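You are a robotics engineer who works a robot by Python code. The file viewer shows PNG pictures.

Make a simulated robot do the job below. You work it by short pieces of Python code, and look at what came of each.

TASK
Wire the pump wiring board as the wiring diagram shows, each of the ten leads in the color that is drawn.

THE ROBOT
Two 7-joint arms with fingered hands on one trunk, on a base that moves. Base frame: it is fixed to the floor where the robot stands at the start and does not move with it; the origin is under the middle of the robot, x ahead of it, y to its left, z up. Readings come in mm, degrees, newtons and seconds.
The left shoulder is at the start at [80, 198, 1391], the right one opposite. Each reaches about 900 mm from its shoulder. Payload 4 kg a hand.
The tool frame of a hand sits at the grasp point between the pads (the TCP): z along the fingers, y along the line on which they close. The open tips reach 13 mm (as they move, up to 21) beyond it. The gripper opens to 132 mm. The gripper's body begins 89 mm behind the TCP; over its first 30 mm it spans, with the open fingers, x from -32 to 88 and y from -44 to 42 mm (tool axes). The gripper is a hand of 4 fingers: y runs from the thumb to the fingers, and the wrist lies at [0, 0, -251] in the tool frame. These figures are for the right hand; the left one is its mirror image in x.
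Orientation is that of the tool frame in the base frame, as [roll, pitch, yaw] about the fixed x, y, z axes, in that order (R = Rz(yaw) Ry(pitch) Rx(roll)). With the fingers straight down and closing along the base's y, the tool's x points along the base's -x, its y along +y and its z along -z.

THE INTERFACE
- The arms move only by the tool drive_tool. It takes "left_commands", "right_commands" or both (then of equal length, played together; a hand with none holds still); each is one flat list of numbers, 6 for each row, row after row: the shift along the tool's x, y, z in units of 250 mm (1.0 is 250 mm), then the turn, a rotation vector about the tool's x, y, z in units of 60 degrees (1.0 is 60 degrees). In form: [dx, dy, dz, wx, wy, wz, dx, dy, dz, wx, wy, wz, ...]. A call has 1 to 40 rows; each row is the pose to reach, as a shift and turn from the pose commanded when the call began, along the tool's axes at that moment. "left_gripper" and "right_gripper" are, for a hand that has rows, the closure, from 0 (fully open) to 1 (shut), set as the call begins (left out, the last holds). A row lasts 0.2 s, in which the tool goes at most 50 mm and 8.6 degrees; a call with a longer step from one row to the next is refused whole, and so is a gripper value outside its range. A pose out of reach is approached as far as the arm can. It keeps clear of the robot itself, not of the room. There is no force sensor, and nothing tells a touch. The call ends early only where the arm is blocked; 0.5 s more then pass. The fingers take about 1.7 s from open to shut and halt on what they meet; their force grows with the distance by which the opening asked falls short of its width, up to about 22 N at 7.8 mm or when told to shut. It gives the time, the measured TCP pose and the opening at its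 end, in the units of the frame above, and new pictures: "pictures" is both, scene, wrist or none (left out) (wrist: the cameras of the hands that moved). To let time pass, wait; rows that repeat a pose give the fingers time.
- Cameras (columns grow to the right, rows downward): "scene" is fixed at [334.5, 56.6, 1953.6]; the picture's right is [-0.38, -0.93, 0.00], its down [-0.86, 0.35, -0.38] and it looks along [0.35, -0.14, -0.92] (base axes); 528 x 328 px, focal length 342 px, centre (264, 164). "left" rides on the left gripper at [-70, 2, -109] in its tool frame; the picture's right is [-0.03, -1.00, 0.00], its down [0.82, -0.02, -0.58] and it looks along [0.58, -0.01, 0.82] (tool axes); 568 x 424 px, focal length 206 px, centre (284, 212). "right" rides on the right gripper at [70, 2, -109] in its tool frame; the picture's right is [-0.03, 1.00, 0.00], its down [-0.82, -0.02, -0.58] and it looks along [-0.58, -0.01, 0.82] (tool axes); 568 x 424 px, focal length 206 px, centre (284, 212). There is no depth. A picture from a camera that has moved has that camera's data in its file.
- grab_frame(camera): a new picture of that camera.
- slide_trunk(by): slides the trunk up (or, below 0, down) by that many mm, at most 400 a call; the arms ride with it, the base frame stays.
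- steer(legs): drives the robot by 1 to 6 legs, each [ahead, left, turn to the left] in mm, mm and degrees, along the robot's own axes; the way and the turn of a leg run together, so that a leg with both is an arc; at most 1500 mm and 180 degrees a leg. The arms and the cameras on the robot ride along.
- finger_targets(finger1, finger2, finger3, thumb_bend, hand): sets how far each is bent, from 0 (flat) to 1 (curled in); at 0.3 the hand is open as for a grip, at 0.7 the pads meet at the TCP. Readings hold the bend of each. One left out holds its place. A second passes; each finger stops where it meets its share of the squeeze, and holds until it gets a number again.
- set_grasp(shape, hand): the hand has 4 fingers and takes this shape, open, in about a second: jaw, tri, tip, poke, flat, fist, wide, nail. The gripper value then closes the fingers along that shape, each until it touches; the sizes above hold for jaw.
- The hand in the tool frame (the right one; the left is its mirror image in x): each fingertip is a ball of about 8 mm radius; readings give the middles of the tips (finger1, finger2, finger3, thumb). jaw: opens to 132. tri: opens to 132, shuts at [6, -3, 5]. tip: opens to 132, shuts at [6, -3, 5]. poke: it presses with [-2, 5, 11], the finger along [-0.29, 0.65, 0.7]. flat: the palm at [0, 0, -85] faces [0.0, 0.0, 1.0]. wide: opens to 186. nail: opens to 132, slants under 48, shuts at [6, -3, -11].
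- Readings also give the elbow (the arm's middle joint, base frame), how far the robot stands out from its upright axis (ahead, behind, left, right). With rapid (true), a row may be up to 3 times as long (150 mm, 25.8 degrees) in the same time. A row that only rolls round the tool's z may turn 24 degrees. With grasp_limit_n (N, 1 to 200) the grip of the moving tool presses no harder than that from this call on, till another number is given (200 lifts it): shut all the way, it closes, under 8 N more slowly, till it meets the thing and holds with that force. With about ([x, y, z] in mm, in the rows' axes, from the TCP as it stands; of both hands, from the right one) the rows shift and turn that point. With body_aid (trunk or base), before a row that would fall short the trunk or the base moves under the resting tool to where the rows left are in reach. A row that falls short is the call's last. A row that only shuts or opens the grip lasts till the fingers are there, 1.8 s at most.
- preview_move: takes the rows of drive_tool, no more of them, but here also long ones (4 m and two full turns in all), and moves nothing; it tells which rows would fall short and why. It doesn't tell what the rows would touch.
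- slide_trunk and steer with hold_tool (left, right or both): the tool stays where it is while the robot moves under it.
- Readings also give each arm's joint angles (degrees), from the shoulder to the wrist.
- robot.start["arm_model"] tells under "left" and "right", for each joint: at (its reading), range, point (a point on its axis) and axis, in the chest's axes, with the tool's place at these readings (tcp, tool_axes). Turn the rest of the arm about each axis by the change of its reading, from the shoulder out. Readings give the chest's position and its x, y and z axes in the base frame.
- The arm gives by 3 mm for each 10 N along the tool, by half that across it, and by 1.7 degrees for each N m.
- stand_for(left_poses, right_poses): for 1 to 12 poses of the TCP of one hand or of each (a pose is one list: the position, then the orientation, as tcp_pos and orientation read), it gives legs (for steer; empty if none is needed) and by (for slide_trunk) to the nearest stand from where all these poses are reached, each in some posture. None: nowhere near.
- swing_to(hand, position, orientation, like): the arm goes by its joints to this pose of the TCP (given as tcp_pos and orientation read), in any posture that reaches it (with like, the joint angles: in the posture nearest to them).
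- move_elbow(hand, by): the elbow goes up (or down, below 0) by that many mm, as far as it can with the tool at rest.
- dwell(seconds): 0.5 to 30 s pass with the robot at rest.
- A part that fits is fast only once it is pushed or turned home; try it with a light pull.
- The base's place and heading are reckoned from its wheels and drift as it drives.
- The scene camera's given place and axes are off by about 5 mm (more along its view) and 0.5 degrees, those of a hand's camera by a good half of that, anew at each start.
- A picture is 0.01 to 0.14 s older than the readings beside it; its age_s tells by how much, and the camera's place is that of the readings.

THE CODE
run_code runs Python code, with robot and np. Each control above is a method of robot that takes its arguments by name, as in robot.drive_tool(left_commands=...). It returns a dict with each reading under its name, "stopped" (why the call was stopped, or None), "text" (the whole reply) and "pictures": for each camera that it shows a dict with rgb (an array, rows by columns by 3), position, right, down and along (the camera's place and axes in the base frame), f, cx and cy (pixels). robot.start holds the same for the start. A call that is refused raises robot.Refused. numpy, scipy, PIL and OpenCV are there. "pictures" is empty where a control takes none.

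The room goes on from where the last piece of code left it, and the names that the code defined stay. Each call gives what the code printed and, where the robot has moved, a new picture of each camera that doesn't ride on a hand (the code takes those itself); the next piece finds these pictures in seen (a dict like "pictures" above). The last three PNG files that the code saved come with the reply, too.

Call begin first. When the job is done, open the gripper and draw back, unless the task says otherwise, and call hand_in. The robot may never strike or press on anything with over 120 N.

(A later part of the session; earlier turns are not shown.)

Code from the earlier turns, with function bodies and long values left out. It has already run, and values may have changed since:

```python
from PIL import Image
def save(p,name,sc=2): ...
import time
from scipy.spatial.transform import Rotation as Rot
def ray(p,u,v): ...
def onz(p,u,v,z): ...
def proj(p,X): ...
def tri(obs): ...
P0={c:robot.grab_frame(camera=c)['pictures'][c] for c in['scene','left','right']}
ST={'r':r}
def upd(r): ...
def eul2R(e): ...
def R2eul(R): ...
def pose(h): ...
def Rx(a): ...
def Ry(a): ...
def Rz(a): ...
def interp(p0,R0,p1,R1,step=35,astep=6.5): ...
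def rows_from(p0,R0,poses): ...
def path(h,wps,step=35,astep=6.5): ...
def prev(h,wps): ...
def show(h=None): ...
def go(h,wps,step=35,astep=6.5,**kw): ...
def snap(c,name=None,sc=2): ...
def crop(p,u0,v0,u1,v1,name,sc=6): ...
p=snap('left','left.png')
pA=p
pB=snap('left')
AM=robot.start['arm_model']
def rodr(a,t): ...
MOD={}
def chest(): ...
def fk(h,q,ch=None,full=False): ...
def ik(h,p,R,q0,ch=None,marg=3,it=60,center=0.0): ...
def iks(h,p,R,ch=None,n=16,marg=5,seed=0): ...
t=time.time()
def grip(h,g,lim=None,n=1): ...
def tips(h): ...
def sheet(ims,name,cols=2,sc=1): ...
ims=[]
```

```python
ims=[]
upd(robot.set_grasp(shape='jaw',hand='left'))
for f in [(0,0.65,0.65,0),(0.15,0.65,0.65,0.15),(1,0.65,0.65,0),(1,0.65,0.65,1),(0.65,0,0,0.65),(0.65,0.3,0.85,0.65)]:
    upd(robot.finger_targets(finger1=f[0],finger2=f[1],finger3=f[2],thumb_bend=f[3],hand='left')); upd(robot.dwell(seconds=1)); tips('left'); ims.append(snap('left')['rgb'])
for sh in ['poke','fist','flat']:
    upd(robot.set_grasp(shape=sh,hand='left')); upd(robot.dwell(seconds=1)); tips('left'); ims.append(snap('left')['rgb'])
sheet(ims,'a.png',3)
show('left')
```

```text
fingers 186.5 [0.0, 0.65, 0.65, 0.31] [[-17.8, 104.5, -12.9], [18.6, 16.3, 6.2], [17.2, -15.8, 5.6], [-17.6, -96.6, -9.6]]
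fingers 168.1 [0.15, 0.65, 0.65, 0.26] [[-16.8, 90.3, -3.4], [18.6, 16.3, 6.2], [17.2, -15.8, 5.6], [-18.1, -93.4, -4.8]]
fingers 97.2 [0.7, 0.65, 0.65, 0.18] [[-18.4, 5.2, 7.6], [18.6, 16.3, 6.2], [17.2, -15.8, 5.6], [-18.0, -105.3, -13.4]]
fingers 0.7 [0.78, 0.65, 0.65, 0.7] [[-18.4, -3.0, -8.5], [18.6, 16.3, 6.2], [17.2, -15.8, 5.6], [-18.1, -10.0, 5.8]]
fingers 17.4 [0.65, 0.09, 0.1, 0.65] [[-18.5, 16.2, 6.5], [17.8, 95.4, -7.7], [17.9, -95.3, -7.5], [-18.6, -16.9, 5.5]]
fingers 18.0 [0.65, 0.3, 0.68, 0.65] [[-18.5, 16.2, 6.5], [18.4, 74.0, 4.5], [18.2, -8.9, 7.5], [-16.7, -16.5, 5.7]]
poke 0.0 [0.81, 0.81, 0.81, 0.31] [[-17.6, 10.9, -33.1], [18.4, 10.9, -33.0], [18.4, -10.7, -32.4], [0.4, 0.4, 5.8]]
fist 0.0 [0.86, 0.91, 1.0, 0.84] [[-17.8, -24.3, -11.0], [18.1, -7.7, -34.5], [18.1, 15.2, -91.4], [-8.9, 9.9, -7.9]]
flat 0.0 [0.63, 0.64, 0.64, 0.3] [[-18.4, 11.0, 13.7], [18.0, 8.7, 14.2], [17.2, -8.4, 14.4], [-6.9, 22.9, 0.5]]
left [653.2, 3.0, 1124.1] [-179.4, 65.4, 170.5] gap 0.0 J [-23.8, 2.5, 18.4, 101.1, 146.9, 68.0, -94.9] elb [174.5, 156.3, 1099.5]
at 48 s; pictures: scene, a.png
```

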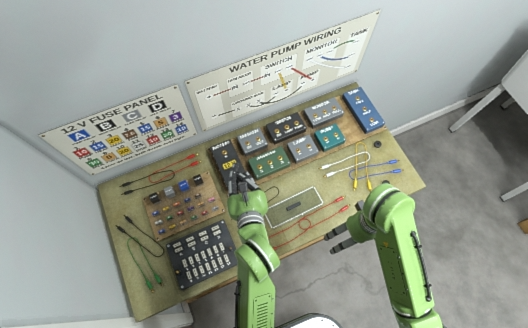

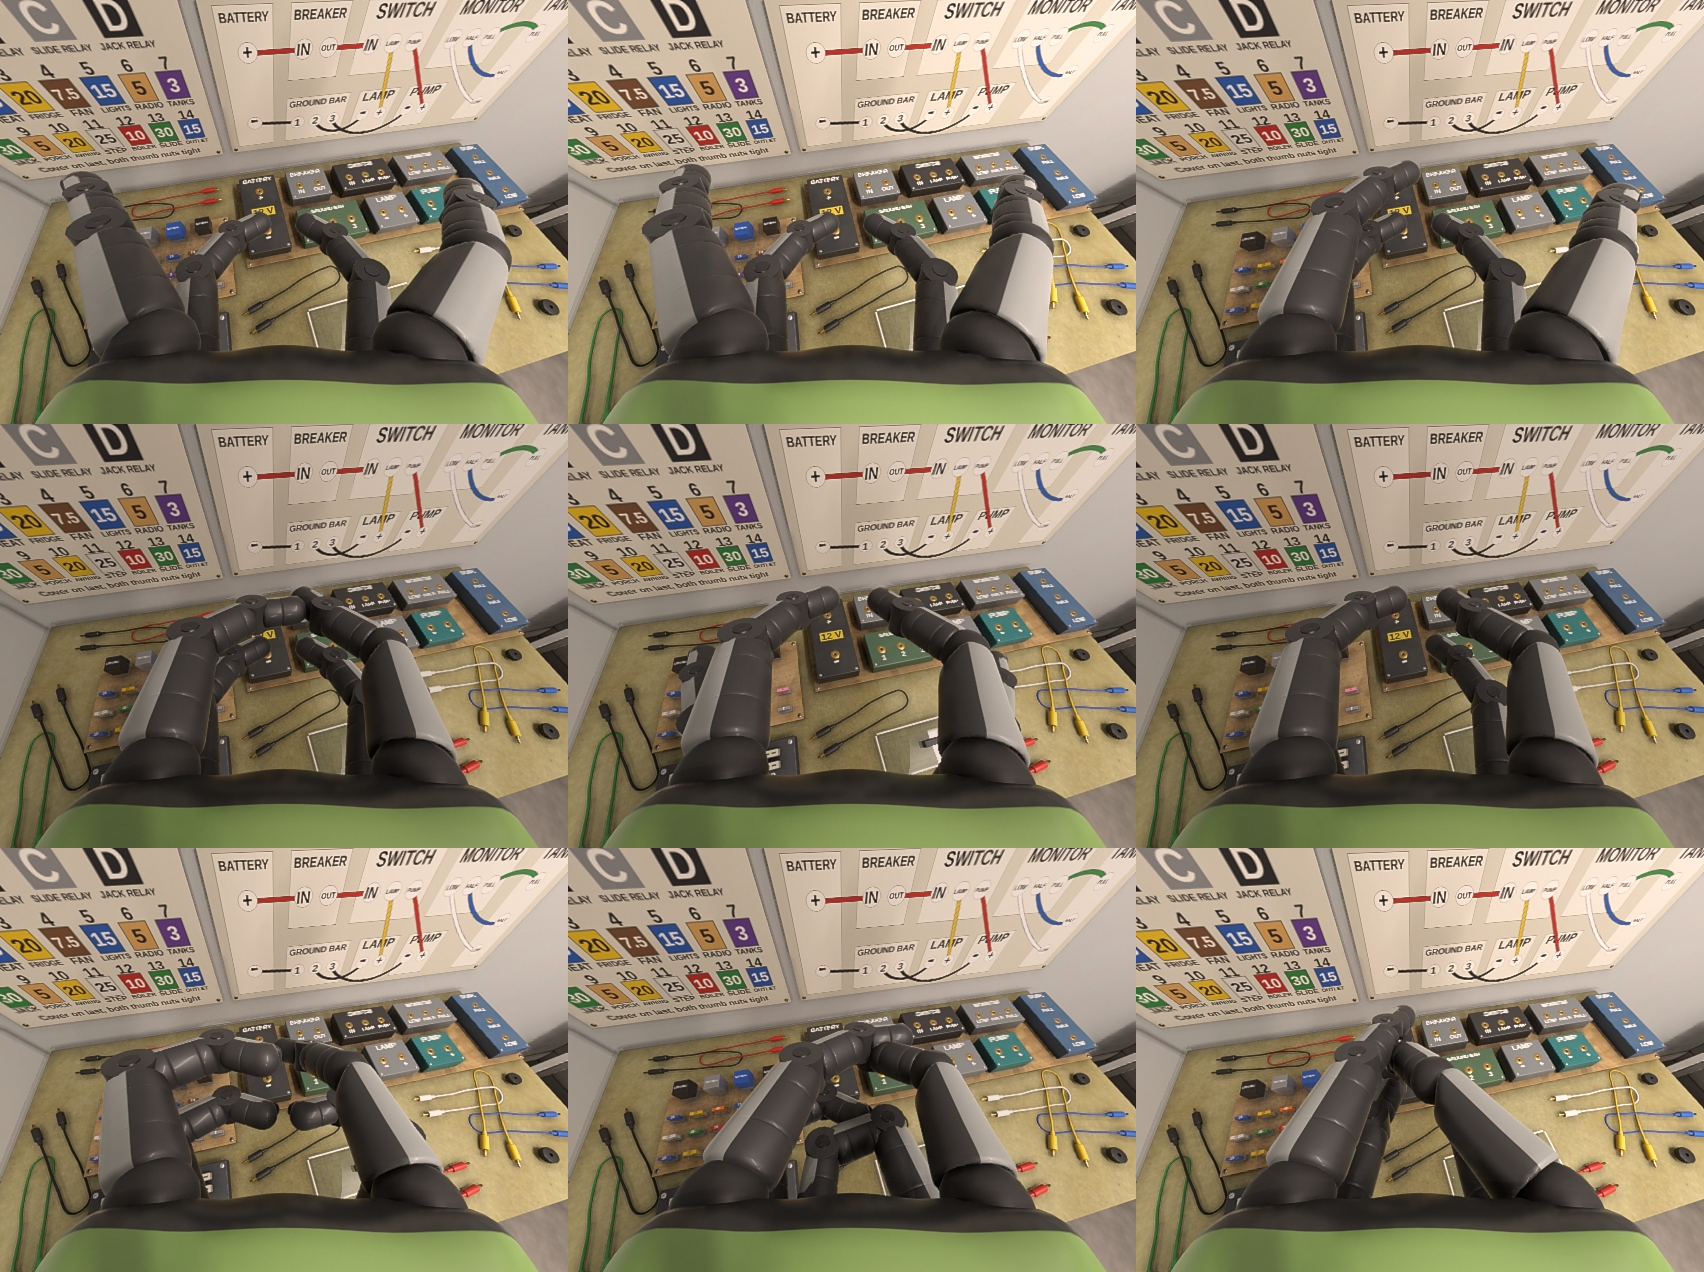

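```python
ims=[]
def ft(h,**kw):
    return upd(robot.finger_targets(hand=h,**kw))
upd(robot.set_grasp(shape='jaw',hand='left')); upd(robot.dwell(seconds=1))
upd(robot.set_grasp(shape='fist',hand='left')); upd(robot.dwell(seconds=1)); tips('left')
for b in [0.5,0.66]:
    ft('left',finger1=b,thumb_bend=b); upd(robot.dwell(seconds=1)); tips('left'); ims.append(snap('left')['rgb'])
upd(robot.set_grasp(shape='jaw',hand='left')); upd(robot.dwell(seconds=1))
upd(robot.set_grasp(shape='poke',hand='left')); upd(robot.dwell(seconds=1)); tips('left')
for b in [0.5,0.66]:
    ft('left',finger1=b,thumb_bend=b); upd(robot.dwell(seconds=1)); tips('left'); ims.append(snap('left')['rgb'])
upd(robot.set_grasp(shape='jaw',hand='left')); upd(robot.dwell(seconds=1))
for k in range(2):
    ft('left',finger1=1,thumb_bend=0.3,finger2=0.5,finger3=0.5); upd(robot.dwell(seconds=2)); tips('left')
ims.append(snap('left')['rgb'])
for k in range(2):
    ft('left',thumb_bend=1); upd(robot.dwell(seconds=2)); tips('left')
ims.append(snap('left')['rgb'])
sheet(ims,'a.png',2,1.3)
```

```text
fist 0.2 [0.73, 1.0, 0.94, 0.67] [[-18.5, -2.9, 6.2], [18.0, -12.8, -90.5], [18.1, 12.7, -37.0], [-18.6, -9.8, 0.6]]
fingers 48.4 [0.56, 1.0, 0.95, 0.44] [[-17.6, 30.4, 6.7], [17.8, -11.7, -91.9], [17.8, 15.2, -37.6], [-18.3, -32.8, 0.7]]
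fingers 7.7 [0.66, 1.0, 0.95, 0.67] [[-18.3, 14.7, 4.8], [17.8, -11.7, -91.9], [17.8, 15.2, -37.6], [-18.5, -6.2, -4.4]]
poke 0.1 [0.8, 0.81, 0.81, 0.31] [[-18.5, 10.8, -33.1], [17.6, 11.1, -32.9], [17.5, -10.7, -33.8], [0.2, 0.4, 6.1]]
fingers 53.8 [0.67, 0.81, 0.81, 0.34] [[-18.0, 21.0, -7.5], [17.6, 11.1, -32.9], [17.5, -10.7, -33.8], [-18.7, -47.1, 5.5]]
fingers 7.2 [0.66, 0.81, 0.81, 0.67] [[-18.0, 15.7, 5.2], [17.6, 11.1, -32.9], [17.5, -10.7, -33.8], [-18.9, -5.1, -3.2]]
fingers 47.7 [0.85, 0.5, 0.5, 0.3] [[-18.5, -18.5, -13.9], [18.1, 40.6, 5.9], [18.2, -40.8, 4.8], [-19.4, -78.8, 4.1]]
fingers 57.1 [1.0, 0.5, 0.5, 0.28] [[-18.4, -22.0, -43.3], [18.1, 40.6, 5.9], [18.2, -40.8, 4.8], [-18.4, -73.4, 4.5]]
fingers 29.1 [0.98, 0.5, 0.5, 0.92] [[-18.5, -13.8, -44.5], [18.1, 40.6, 5.9], [18.2, -40.8, 4.8], [-18.1, 16.8, -12.5]]
fingers 28.8 [0.98, 0.5, 0.5, 0.91] [[-18.3, -13.9, -44.6], [18.1, 40.6, 5.9], [18.2, -40.8, 4.8], [-20.4, 18.0, -14.1]]
at 81 s; pictures: scene, a.png
```

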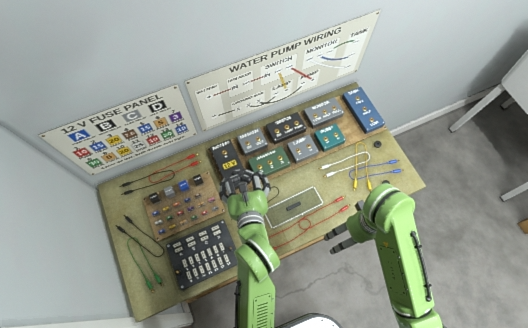

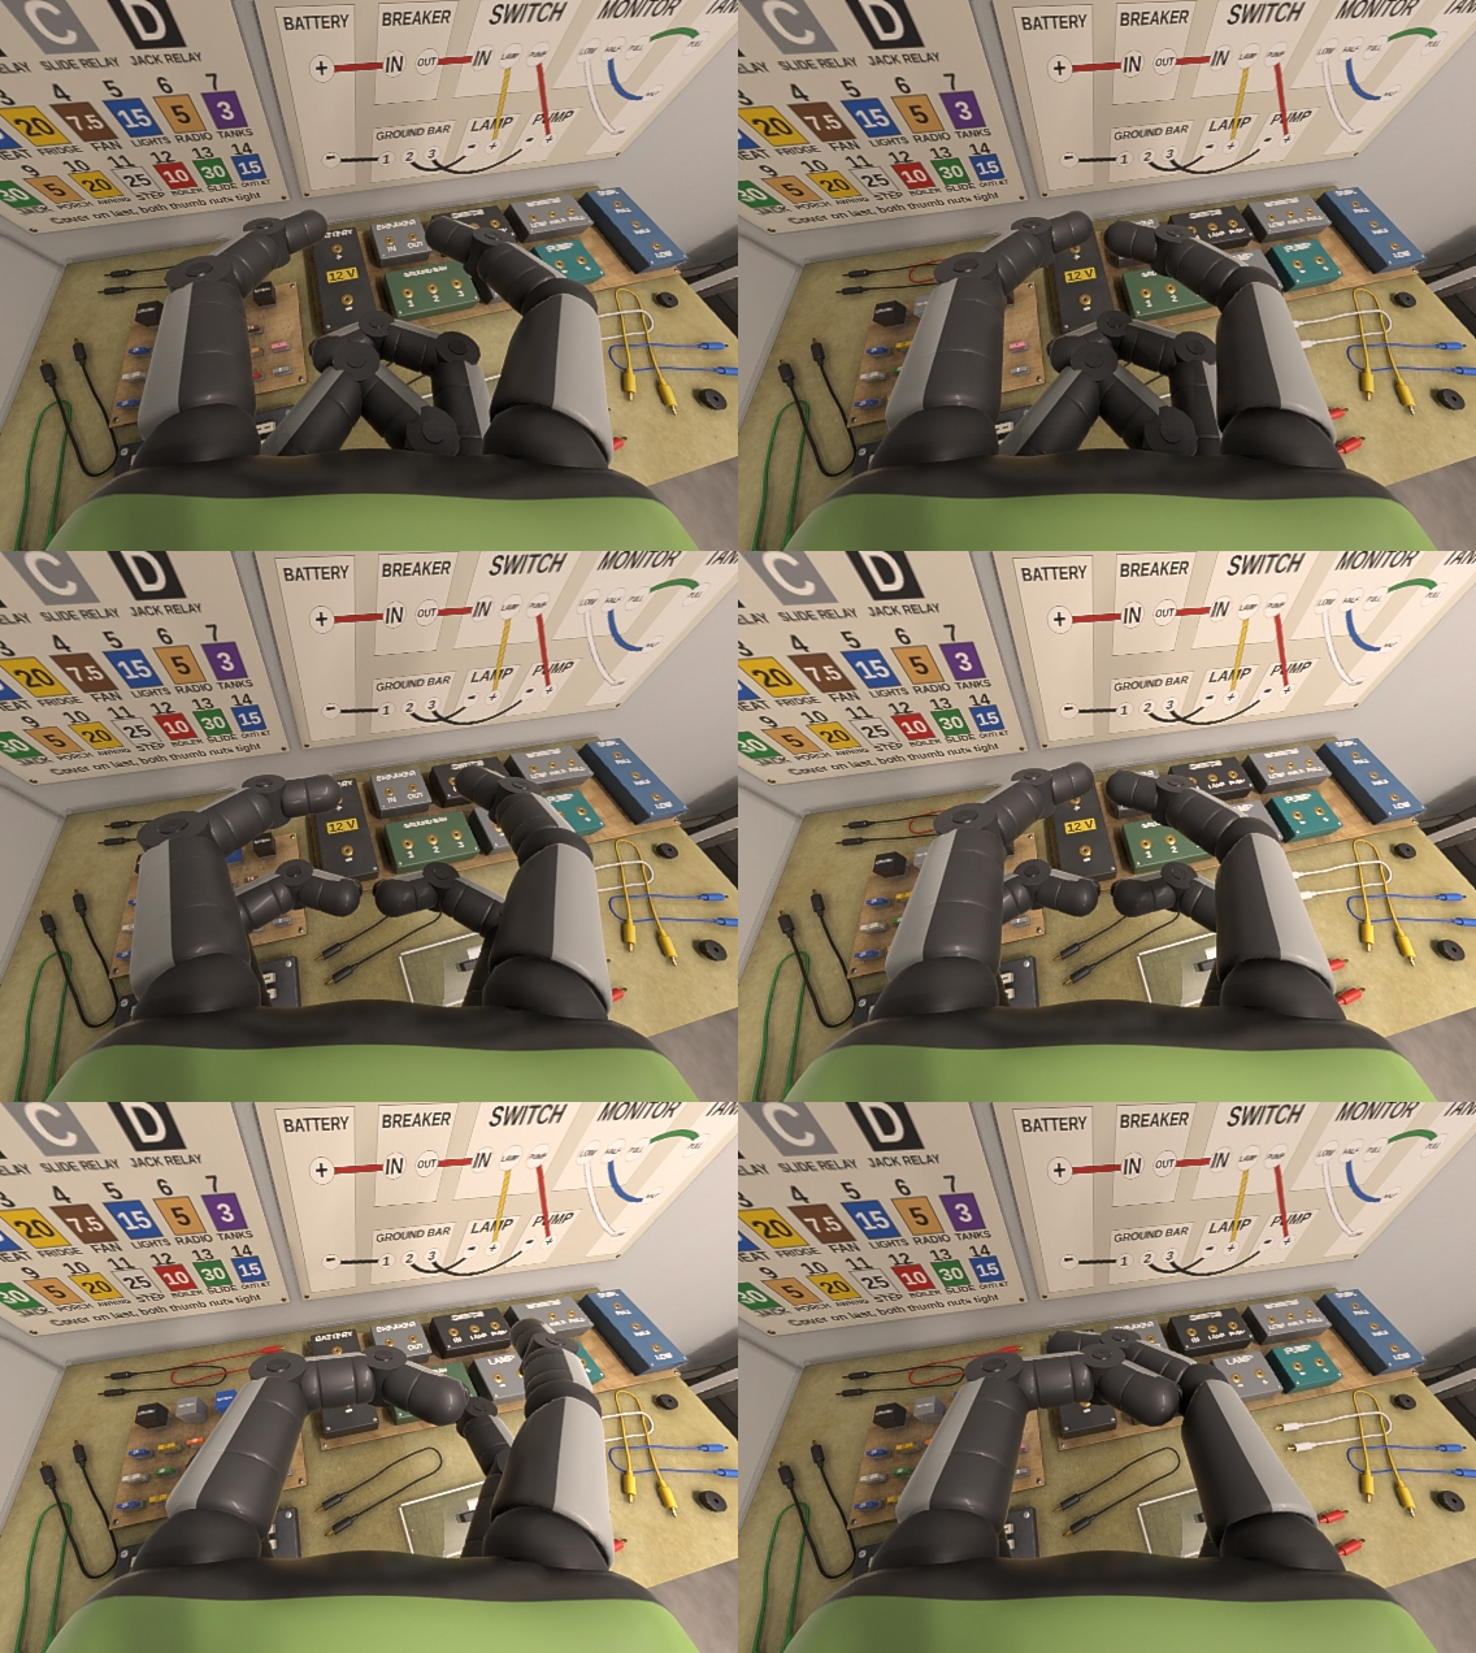

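```python
upd(robot.set_grasp(shape='jaw',hand='left')); upd(robot.dwell(seconds=1)); 
upd(robot.set_grasp(shape='wide',hand='left')); upd(robot.dwell(seconds=1)); tips('left')
def go(h,wps,step=35,astep=6.5,fix=True,**kw):
    L=path(h,wps,step,astep)
    while L:
        p0,R0=pose(h)
        r=upd(robot.drive_tool(**{h+'_commands':rows_from(p0,R0,L[:40])},**kw))
        if r['stopped']: print(r['text'][-500:]); return r
        L=L[40:]
    p,R=pose(h); e=np.linalg.norm(p-np.array(wps[-1][0])); ea=np.degrees(Rot.from_matrix(R.T@wps[-1][1]).magnitude())
    if e>3 or ea>1.5: print('pose err',p-np.array(wps[-1][0]),round(ea,1), [l for l in r['text'].split('\n') if 'short' in l or 'row' in l])
    return r
pr=snap('right','a.png')
go('left',[([520,60,1080],Ry(160))])
pl=snap('left','b.png'); show()
```

```text
wide 185.8 [0.02, 0.02, 0.02, 0.0] [[-17.4, 102.7, -12.5], [18.2, 101.8, -12.4], [17.9, -102.4, -13.2], [-19.2, -101.7, -14.1]]
pose err [-5.9  0.5 -0.9] 0.5 []
left [514.1, 60.5, 1079.1] [179.7, 19.8, -179.8] gap 185.8 J [-21.6, -5.8, 47.3, 89.8, 111.8, 148.0, -132.7] elb [192.9, 152.2, 1142.9]
right [414.1, -220.9, 1057.2] [-179.9, 0.3, 180.0] gap 131.7 J [3.9, -39.4, 89.2, 67.8, 108.8, 160.5, 15.0] elb [127.2, -200.4, 1202.4]
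at 87 s; pictures: scene, a.png, b.png
```

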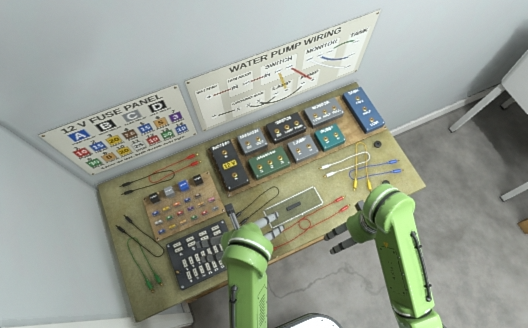

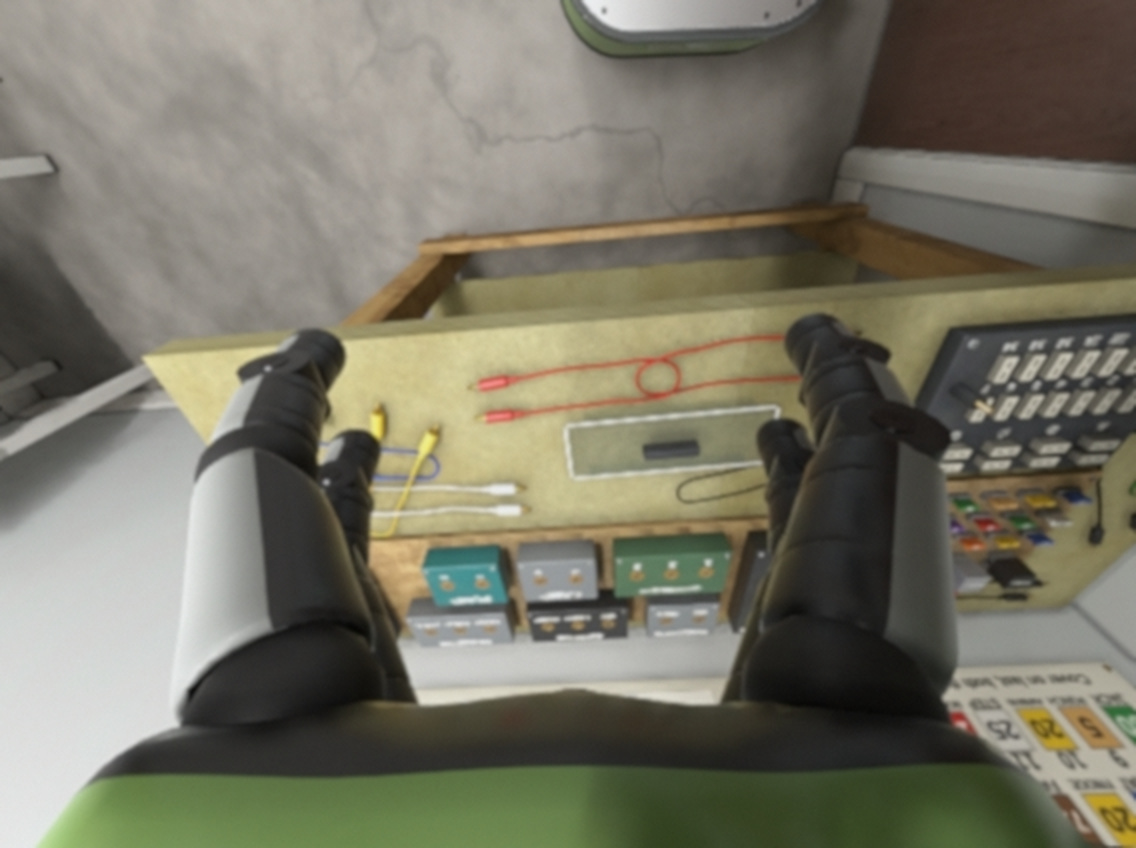

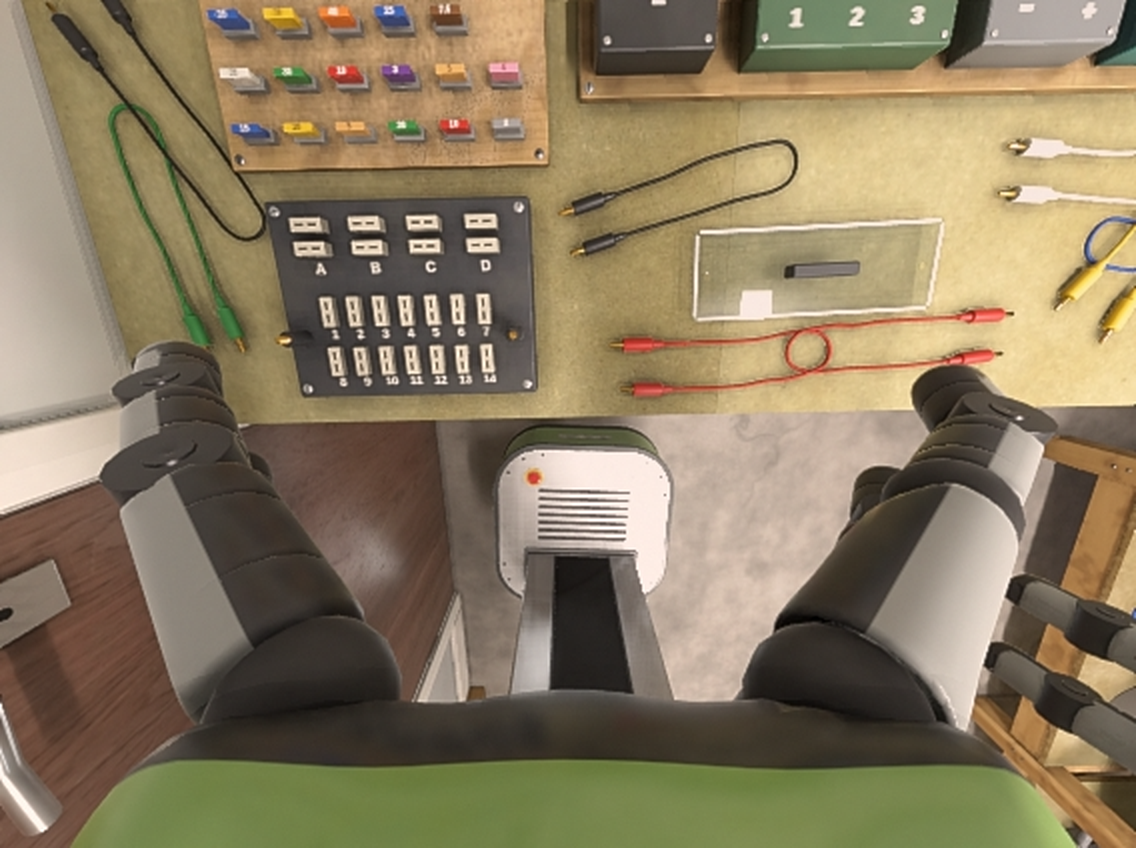

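```python
for z in [0,100,200,300]:
    print(z,'bar',onz(pr,430/2,241/2,z),onz(pr,860/2,204/2,z),'base',onz(pr,690/2,56/2,z),onz(pr,690/2,30/2,z))
print(tri([(P0['right'],405/2,246/2),(pr,421/2,243/2)]))
print(tri([(P0['left'],733/2,54/2),(pl,622/2,390/2)]))
print(tri([(P0['left'],104/2,38/2),(pl,308/2,388/2)]))
print(tri([(P0['left'],552/2,24/2),(pl,528/2,383/2)]))
print(tri([(P0['left'],543/2,311/2),(pl,534/2,477/2)]))
print(tri([(pA,1073/2,785/2),(pl,1104/2,342/2),(P0['scene'],1065/3,571/3)]))
for uv in [(300,421),(900,408),(125,350),(40,60),(40,825)]: print(onz(pl,uv[0]/2,uv[1]/2,860))
```

```text
0 bar [ 577.14 -594.02    0.  ] [518.   504.87   0.  ] base [226.99  37.88   0.  ] [186.58  31.99   0.  ]
100 bar [ 557.25 -561.95  100.  ] [503.19 442.65 100.  ] base [237.14  15.74 100.  ] [200.2   10.35 100.  ]
200 bar [ 537.35 -529.87  200.  ] [488.37 380.44 200.  ] base [247.29  -6.41 200.  ] [213.82 -11.29 200.  ]
300 bar [ 517.46 -497.79  300.  ] [473.55 318.22 300.  ] base [257.44 -28.55 300.  ] [227.44 -32.93 300.  ]
(array([ 555.85, -574.03,  131.63]), [array([-0. , -0.3]), array([0. , 0.3])])
(array([477.68,  11.2 , 854.85]), [array([0.7, 0.5]), array([-0.4, -0.2])])
(array([474.44, 271.35, 869.87]), [array([ 0.1, -0.1]), array([-0.1,  0. ])])
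(array([483.44,  90.56, 867.95]), [array([0.1, 0. ]), array([-0.1, -0. ])])
(array([151.37, 127.4 , 279.44]), [array([-0.1, -0. ]), array([0.1, 0. ])])
(array([ 540.53, -348.71,  892.36]), [array([1.8, 6.3]), array([ 5.7, -6.4]), array([0.8, 1.1])])
[443.23 288.36 860.  ]
[ 469.28 -229.77  860.  ]
[500.18 423.7  860.  ]
[699.7  431.49 860.  ]
[-61.89 665.94 860.  ]
at 87 s; pictures: none, as the robot has not moved
```

```python
for uv in [(1350,392),(1505,600),(1507,250),(1583,150),(1560,670)]:
    print(uv,onz(P0['scene'],uv[0]/3,uv[1]/3,0),onz(P0['scene'],uv[0]/3,uv[1]/3,750))
w=[([450,-330,1080],Rz(-15)@Ry(150)),([440,-420,1100],Rz(-30)@Ry(130))]
print(prev('right',w))
go('right',w); show('right')
r=upd(robot.steer(legs=[[130,0,0]])); print(r['text'][-400:])
```

```text
(1350, 392) [  849.93 -1444.31     0.  ] [ 652.05 -868.1   750.  ]
(1505, 600) [  342.28 -1464.53     0.  ] [ 339.29 -880.56  750.  ]
(1507, 250) [ 1025.39 -1984.01     0.  ] [  760.15 -1200.61   750.  ]
(1583, 150) [ 1193.97 -2330.62     0.  ] [  864.01 -1414.15   750.  ]
(1560, 670) [  187.26 -1475.67    -0.  ] [ 243.79 -887.42  750.  ]
every row is in reach
right fingertips at the last pose, as now bent (base frame): [[473.0, -351.0, 1081.0], [493.0, -362.0, 1109.0], [419.0, -491.0, 1109.0], [399.0, -479.0, 1081.0]]
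right [441.3, -420.4, 1097.7] [179.3, 49.9, 149.5] gap 131.7 J [33.6, -32.9, 39.9, 119.9, 155.9, 91.9, 59.9] elb [51.9, -181.4, 1106.8]
, 4.9], [-17.8, -74.7, 5.4], [18.2, -74.2, 4.8]]
right_joint angles: [33.5, -33.0, 39.9, 119.9, 155.8, 91.8, 59.9]
right_elbow: [177.1, -180.4, 1103.1]
trunk travel left (down, up): [-819.0, 21.0]
robot x, y, heading: [127.4, 1.4, -0.0]
stands out: [563.0, 275.0, 285.0, 505.0]
chest position: [132.1, -0.7, 1409.5]
chest axes: [[1.0, -0.0031, -0.0033], [0.0031, 1.0, 0.0006], [0.0033, -0.0006, 1.0]]
at 92 s; pictures: scene
```

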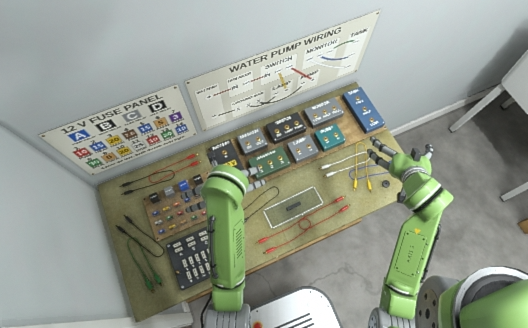

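```python
upd(robot.slide_trunk(by=-60))
SV=[]
def look(pos,R,name=None,h='left'):
    go(h,[(pos,R)]); upd(robot.dwell(seconds=0.5)); p=snap(h,name); p['tool']=pose(h); p['station']=ST.get('station',0); SV.append(p); return p
ST['station']=0
look([600,250,1010],Rz(10)@Ry(145),'a.png'); show('left')
look([770,230,1010],Rz(5)@Ry(140),'b.png'); show('left')
look([760,0,1000],Rz(-15)@Ry(140),'c.png'); show('left')
```

```text
left [600.6, 249.4, 1008.1] [-179.9, 35.0, -169.9] gap 185.8 J [6.4, -23.3, 34.3, 121.0, 137.1, 119.7, -127.8] elb [211.4, 196.1, 1038.7]
left [769.5, 231.0, 1008.5] [-180.0, 40.0, -175.0] gap 185.8 J [3.1, 3.9, 26.7, 94.5, 146.8, 102.7, -120.3] elb [337.0, 203.3, 1055.9]
left [759.0, -1.6, 1001.5] [179.7, 40.2, 164.9] gap 185.8 J [-21.4, 7.9, 25.4, 88.7, 145.4, 98.6, -114.6] elb [343.4, 144.4, 1067.8]
at 101 s; pictures: scene, a.png, b.png, c.png
```

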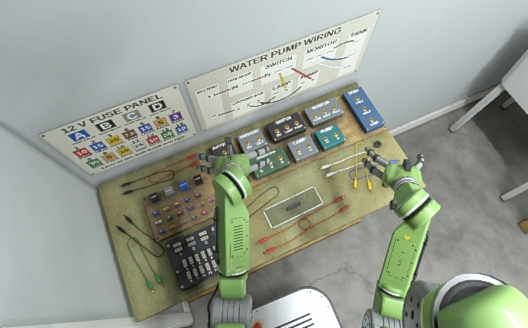

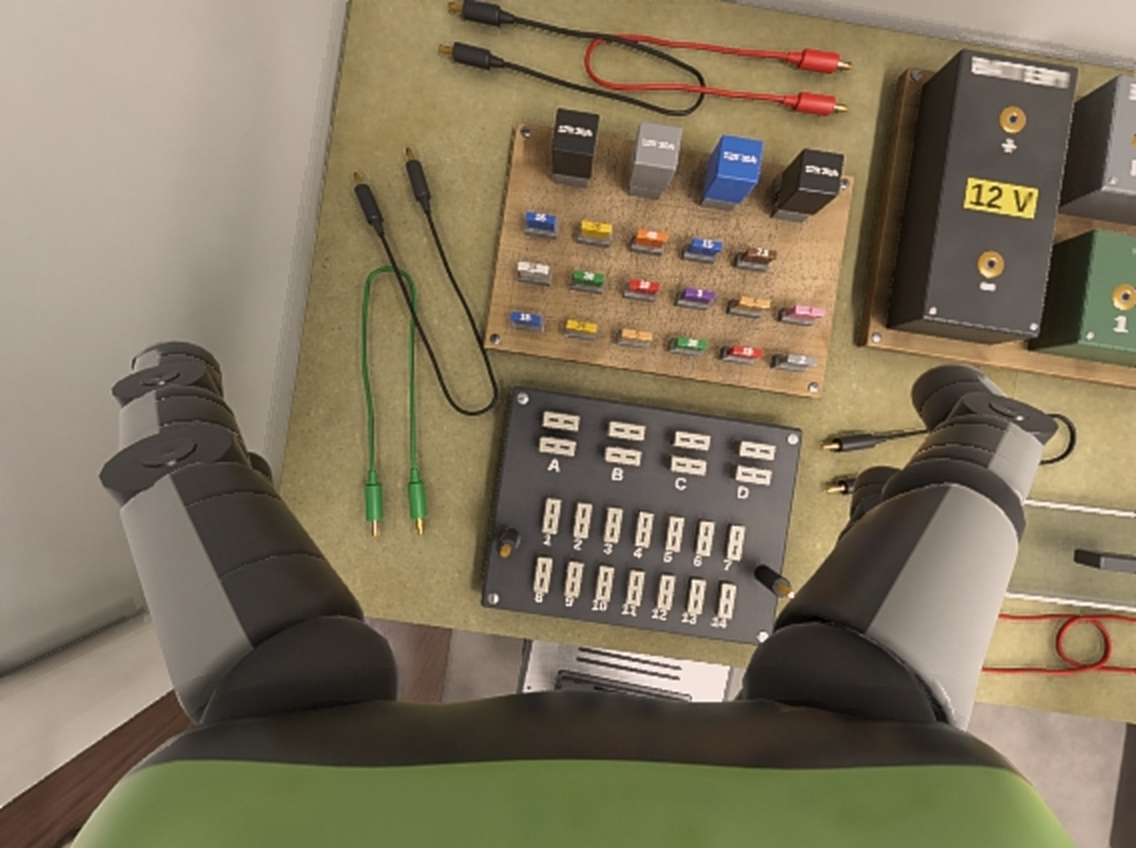

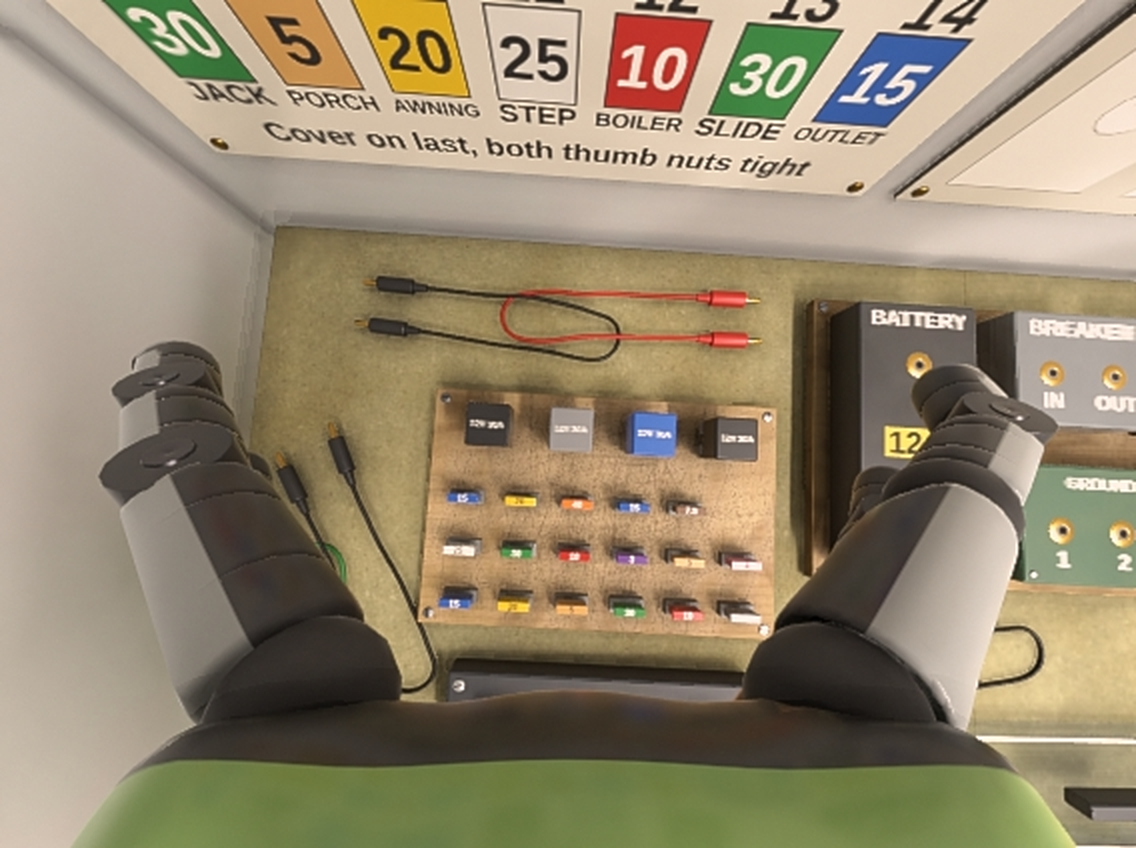

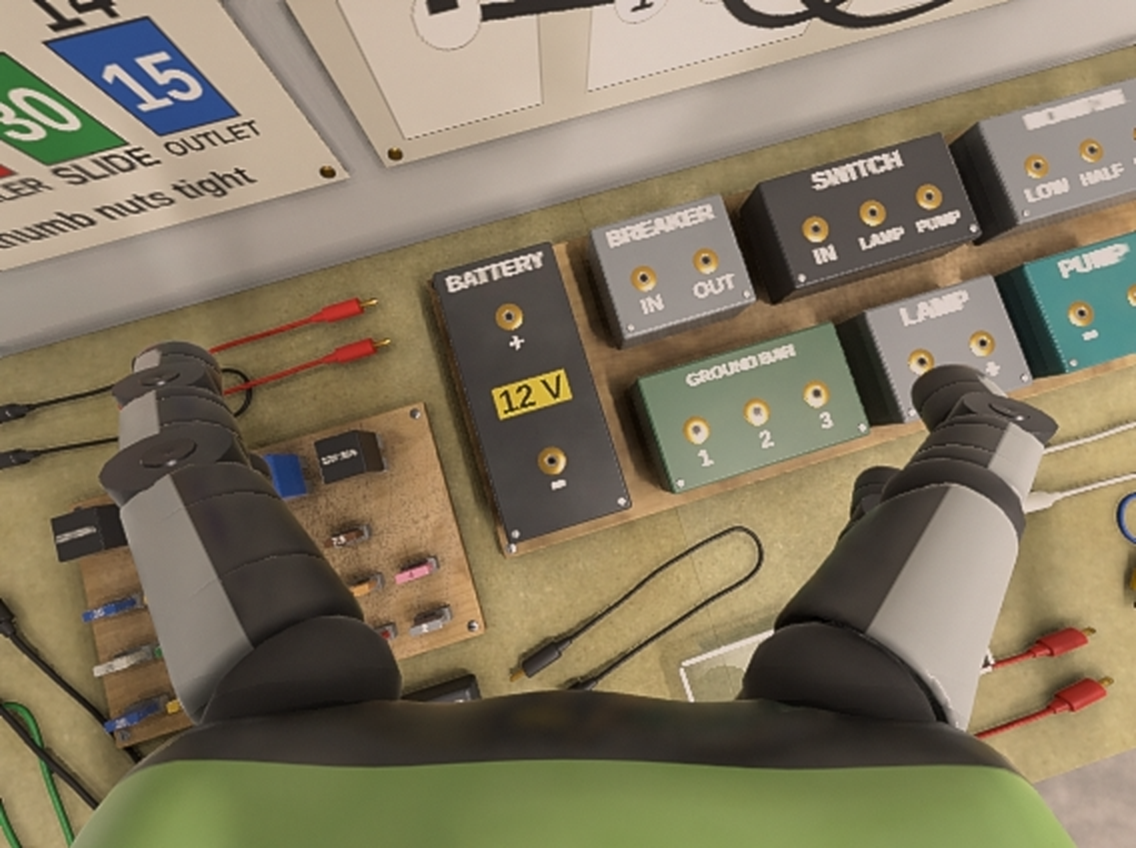

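```python
views=[([700,-100,1000],Rz(-20)@Ry(145)),([680,-80,1010],Rz(-60)@Ry(140)),([700,-60,1000],Rz(20)@Ry(140)),([700,-20,1000],Rz(55)@Ry(150)),([680,-60,1000],Rz(0)@Ry(120)),([670,-100,1000],Rz(-10)@Ry(165)),([540,-100,960],Rz(-10)@Ry(145)),([600,0,930],Rz(-10)@Ry(145))]
for pos,R in views:
    t=prev('left',[(pos,R)])
    if 'every row' not in t: print(pos,t[:250]); continue
    look(pos,R); show('left')
sheet([p['rgb'] for p in SV[3:]],'a.png',3)
save(SV[-1],'b.png'); save(SV[-2],'c.png')
```

```text
pose err [2.4 2.7 4.7] 0.4 []
left [702.4, -97.2, 1004.7] [-179.6, 34.9, 160.1] gap 185.8 J [-34.0, 9.4, 28.1, 85.8, 137.6, 108.3, -112.7] elb [337.3, 109.8, 1075.2]
[680, -80, 1010] left hand would fall short: row 2 (row 2: joint 5 at its end (1 is at the shoulder); short by 2.0 mm and 3.0 degrees; another posture of the arm reaches the last pose; with body_aid the robot looks for a place from which the rows are in reach)
left f
pose err [-2.5 -2.7 -2.8] 0.1 []
left [697.5, -62.8, 997.2] [179.9, 40.0, -160.3] gap 185.8 J [-42.7, 13.7, 25.3, 79.1, 105.3, 117.9, -77.8] elb [335.8, 79.3, 1076.3]
left [702.2, -19.9, 1000.4] [179.7, 30.3, -124.9] gap 185.8 J [-37.1, 27.7, 25.8, 59.8, 89.5, 145.1, -68.1] elb [394.0, 54.3, 1130.6]
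left [677.0, -59.6, 999.6] [-179.9, 59.8, -179.8] gap 185.8 J [-45.4, -5.7, 22.4, 97.8, 114.9, 83.1, -70.0] elb [256.2, 149.3, 1032.7]
left [669.4, -99.6, 1001.3] [-179.8, 15.2, 169.9] gap 185.8 J [-35.4, 17.5, 36.5, 67.7, 121.4, 137.3, -119.3] elb [373.6, 75.5, 1114.8]
pose err [ 2.6 -2.  -0.4] 0.2 []
left [542.6, -102.0, 959.8] [-179.9, 34.9, 169.9] gap 185.8 J [-54.6, -12.7, 32.9, 101.5, 117.3, 116.4, -92.0] elb [238.5, 150.0, 1037.1]
left [597.7, 1.8, 929.7] [179.6, 35.2, 170.2] gap 185.8 J [-34.7, -18.8, 29.2, 106.9, 133.7, 102.5, -99.7] elb [218.0, 188.1, 1028.0]
at 116 s; pictures: scene, a.png, b.png, c.png
```

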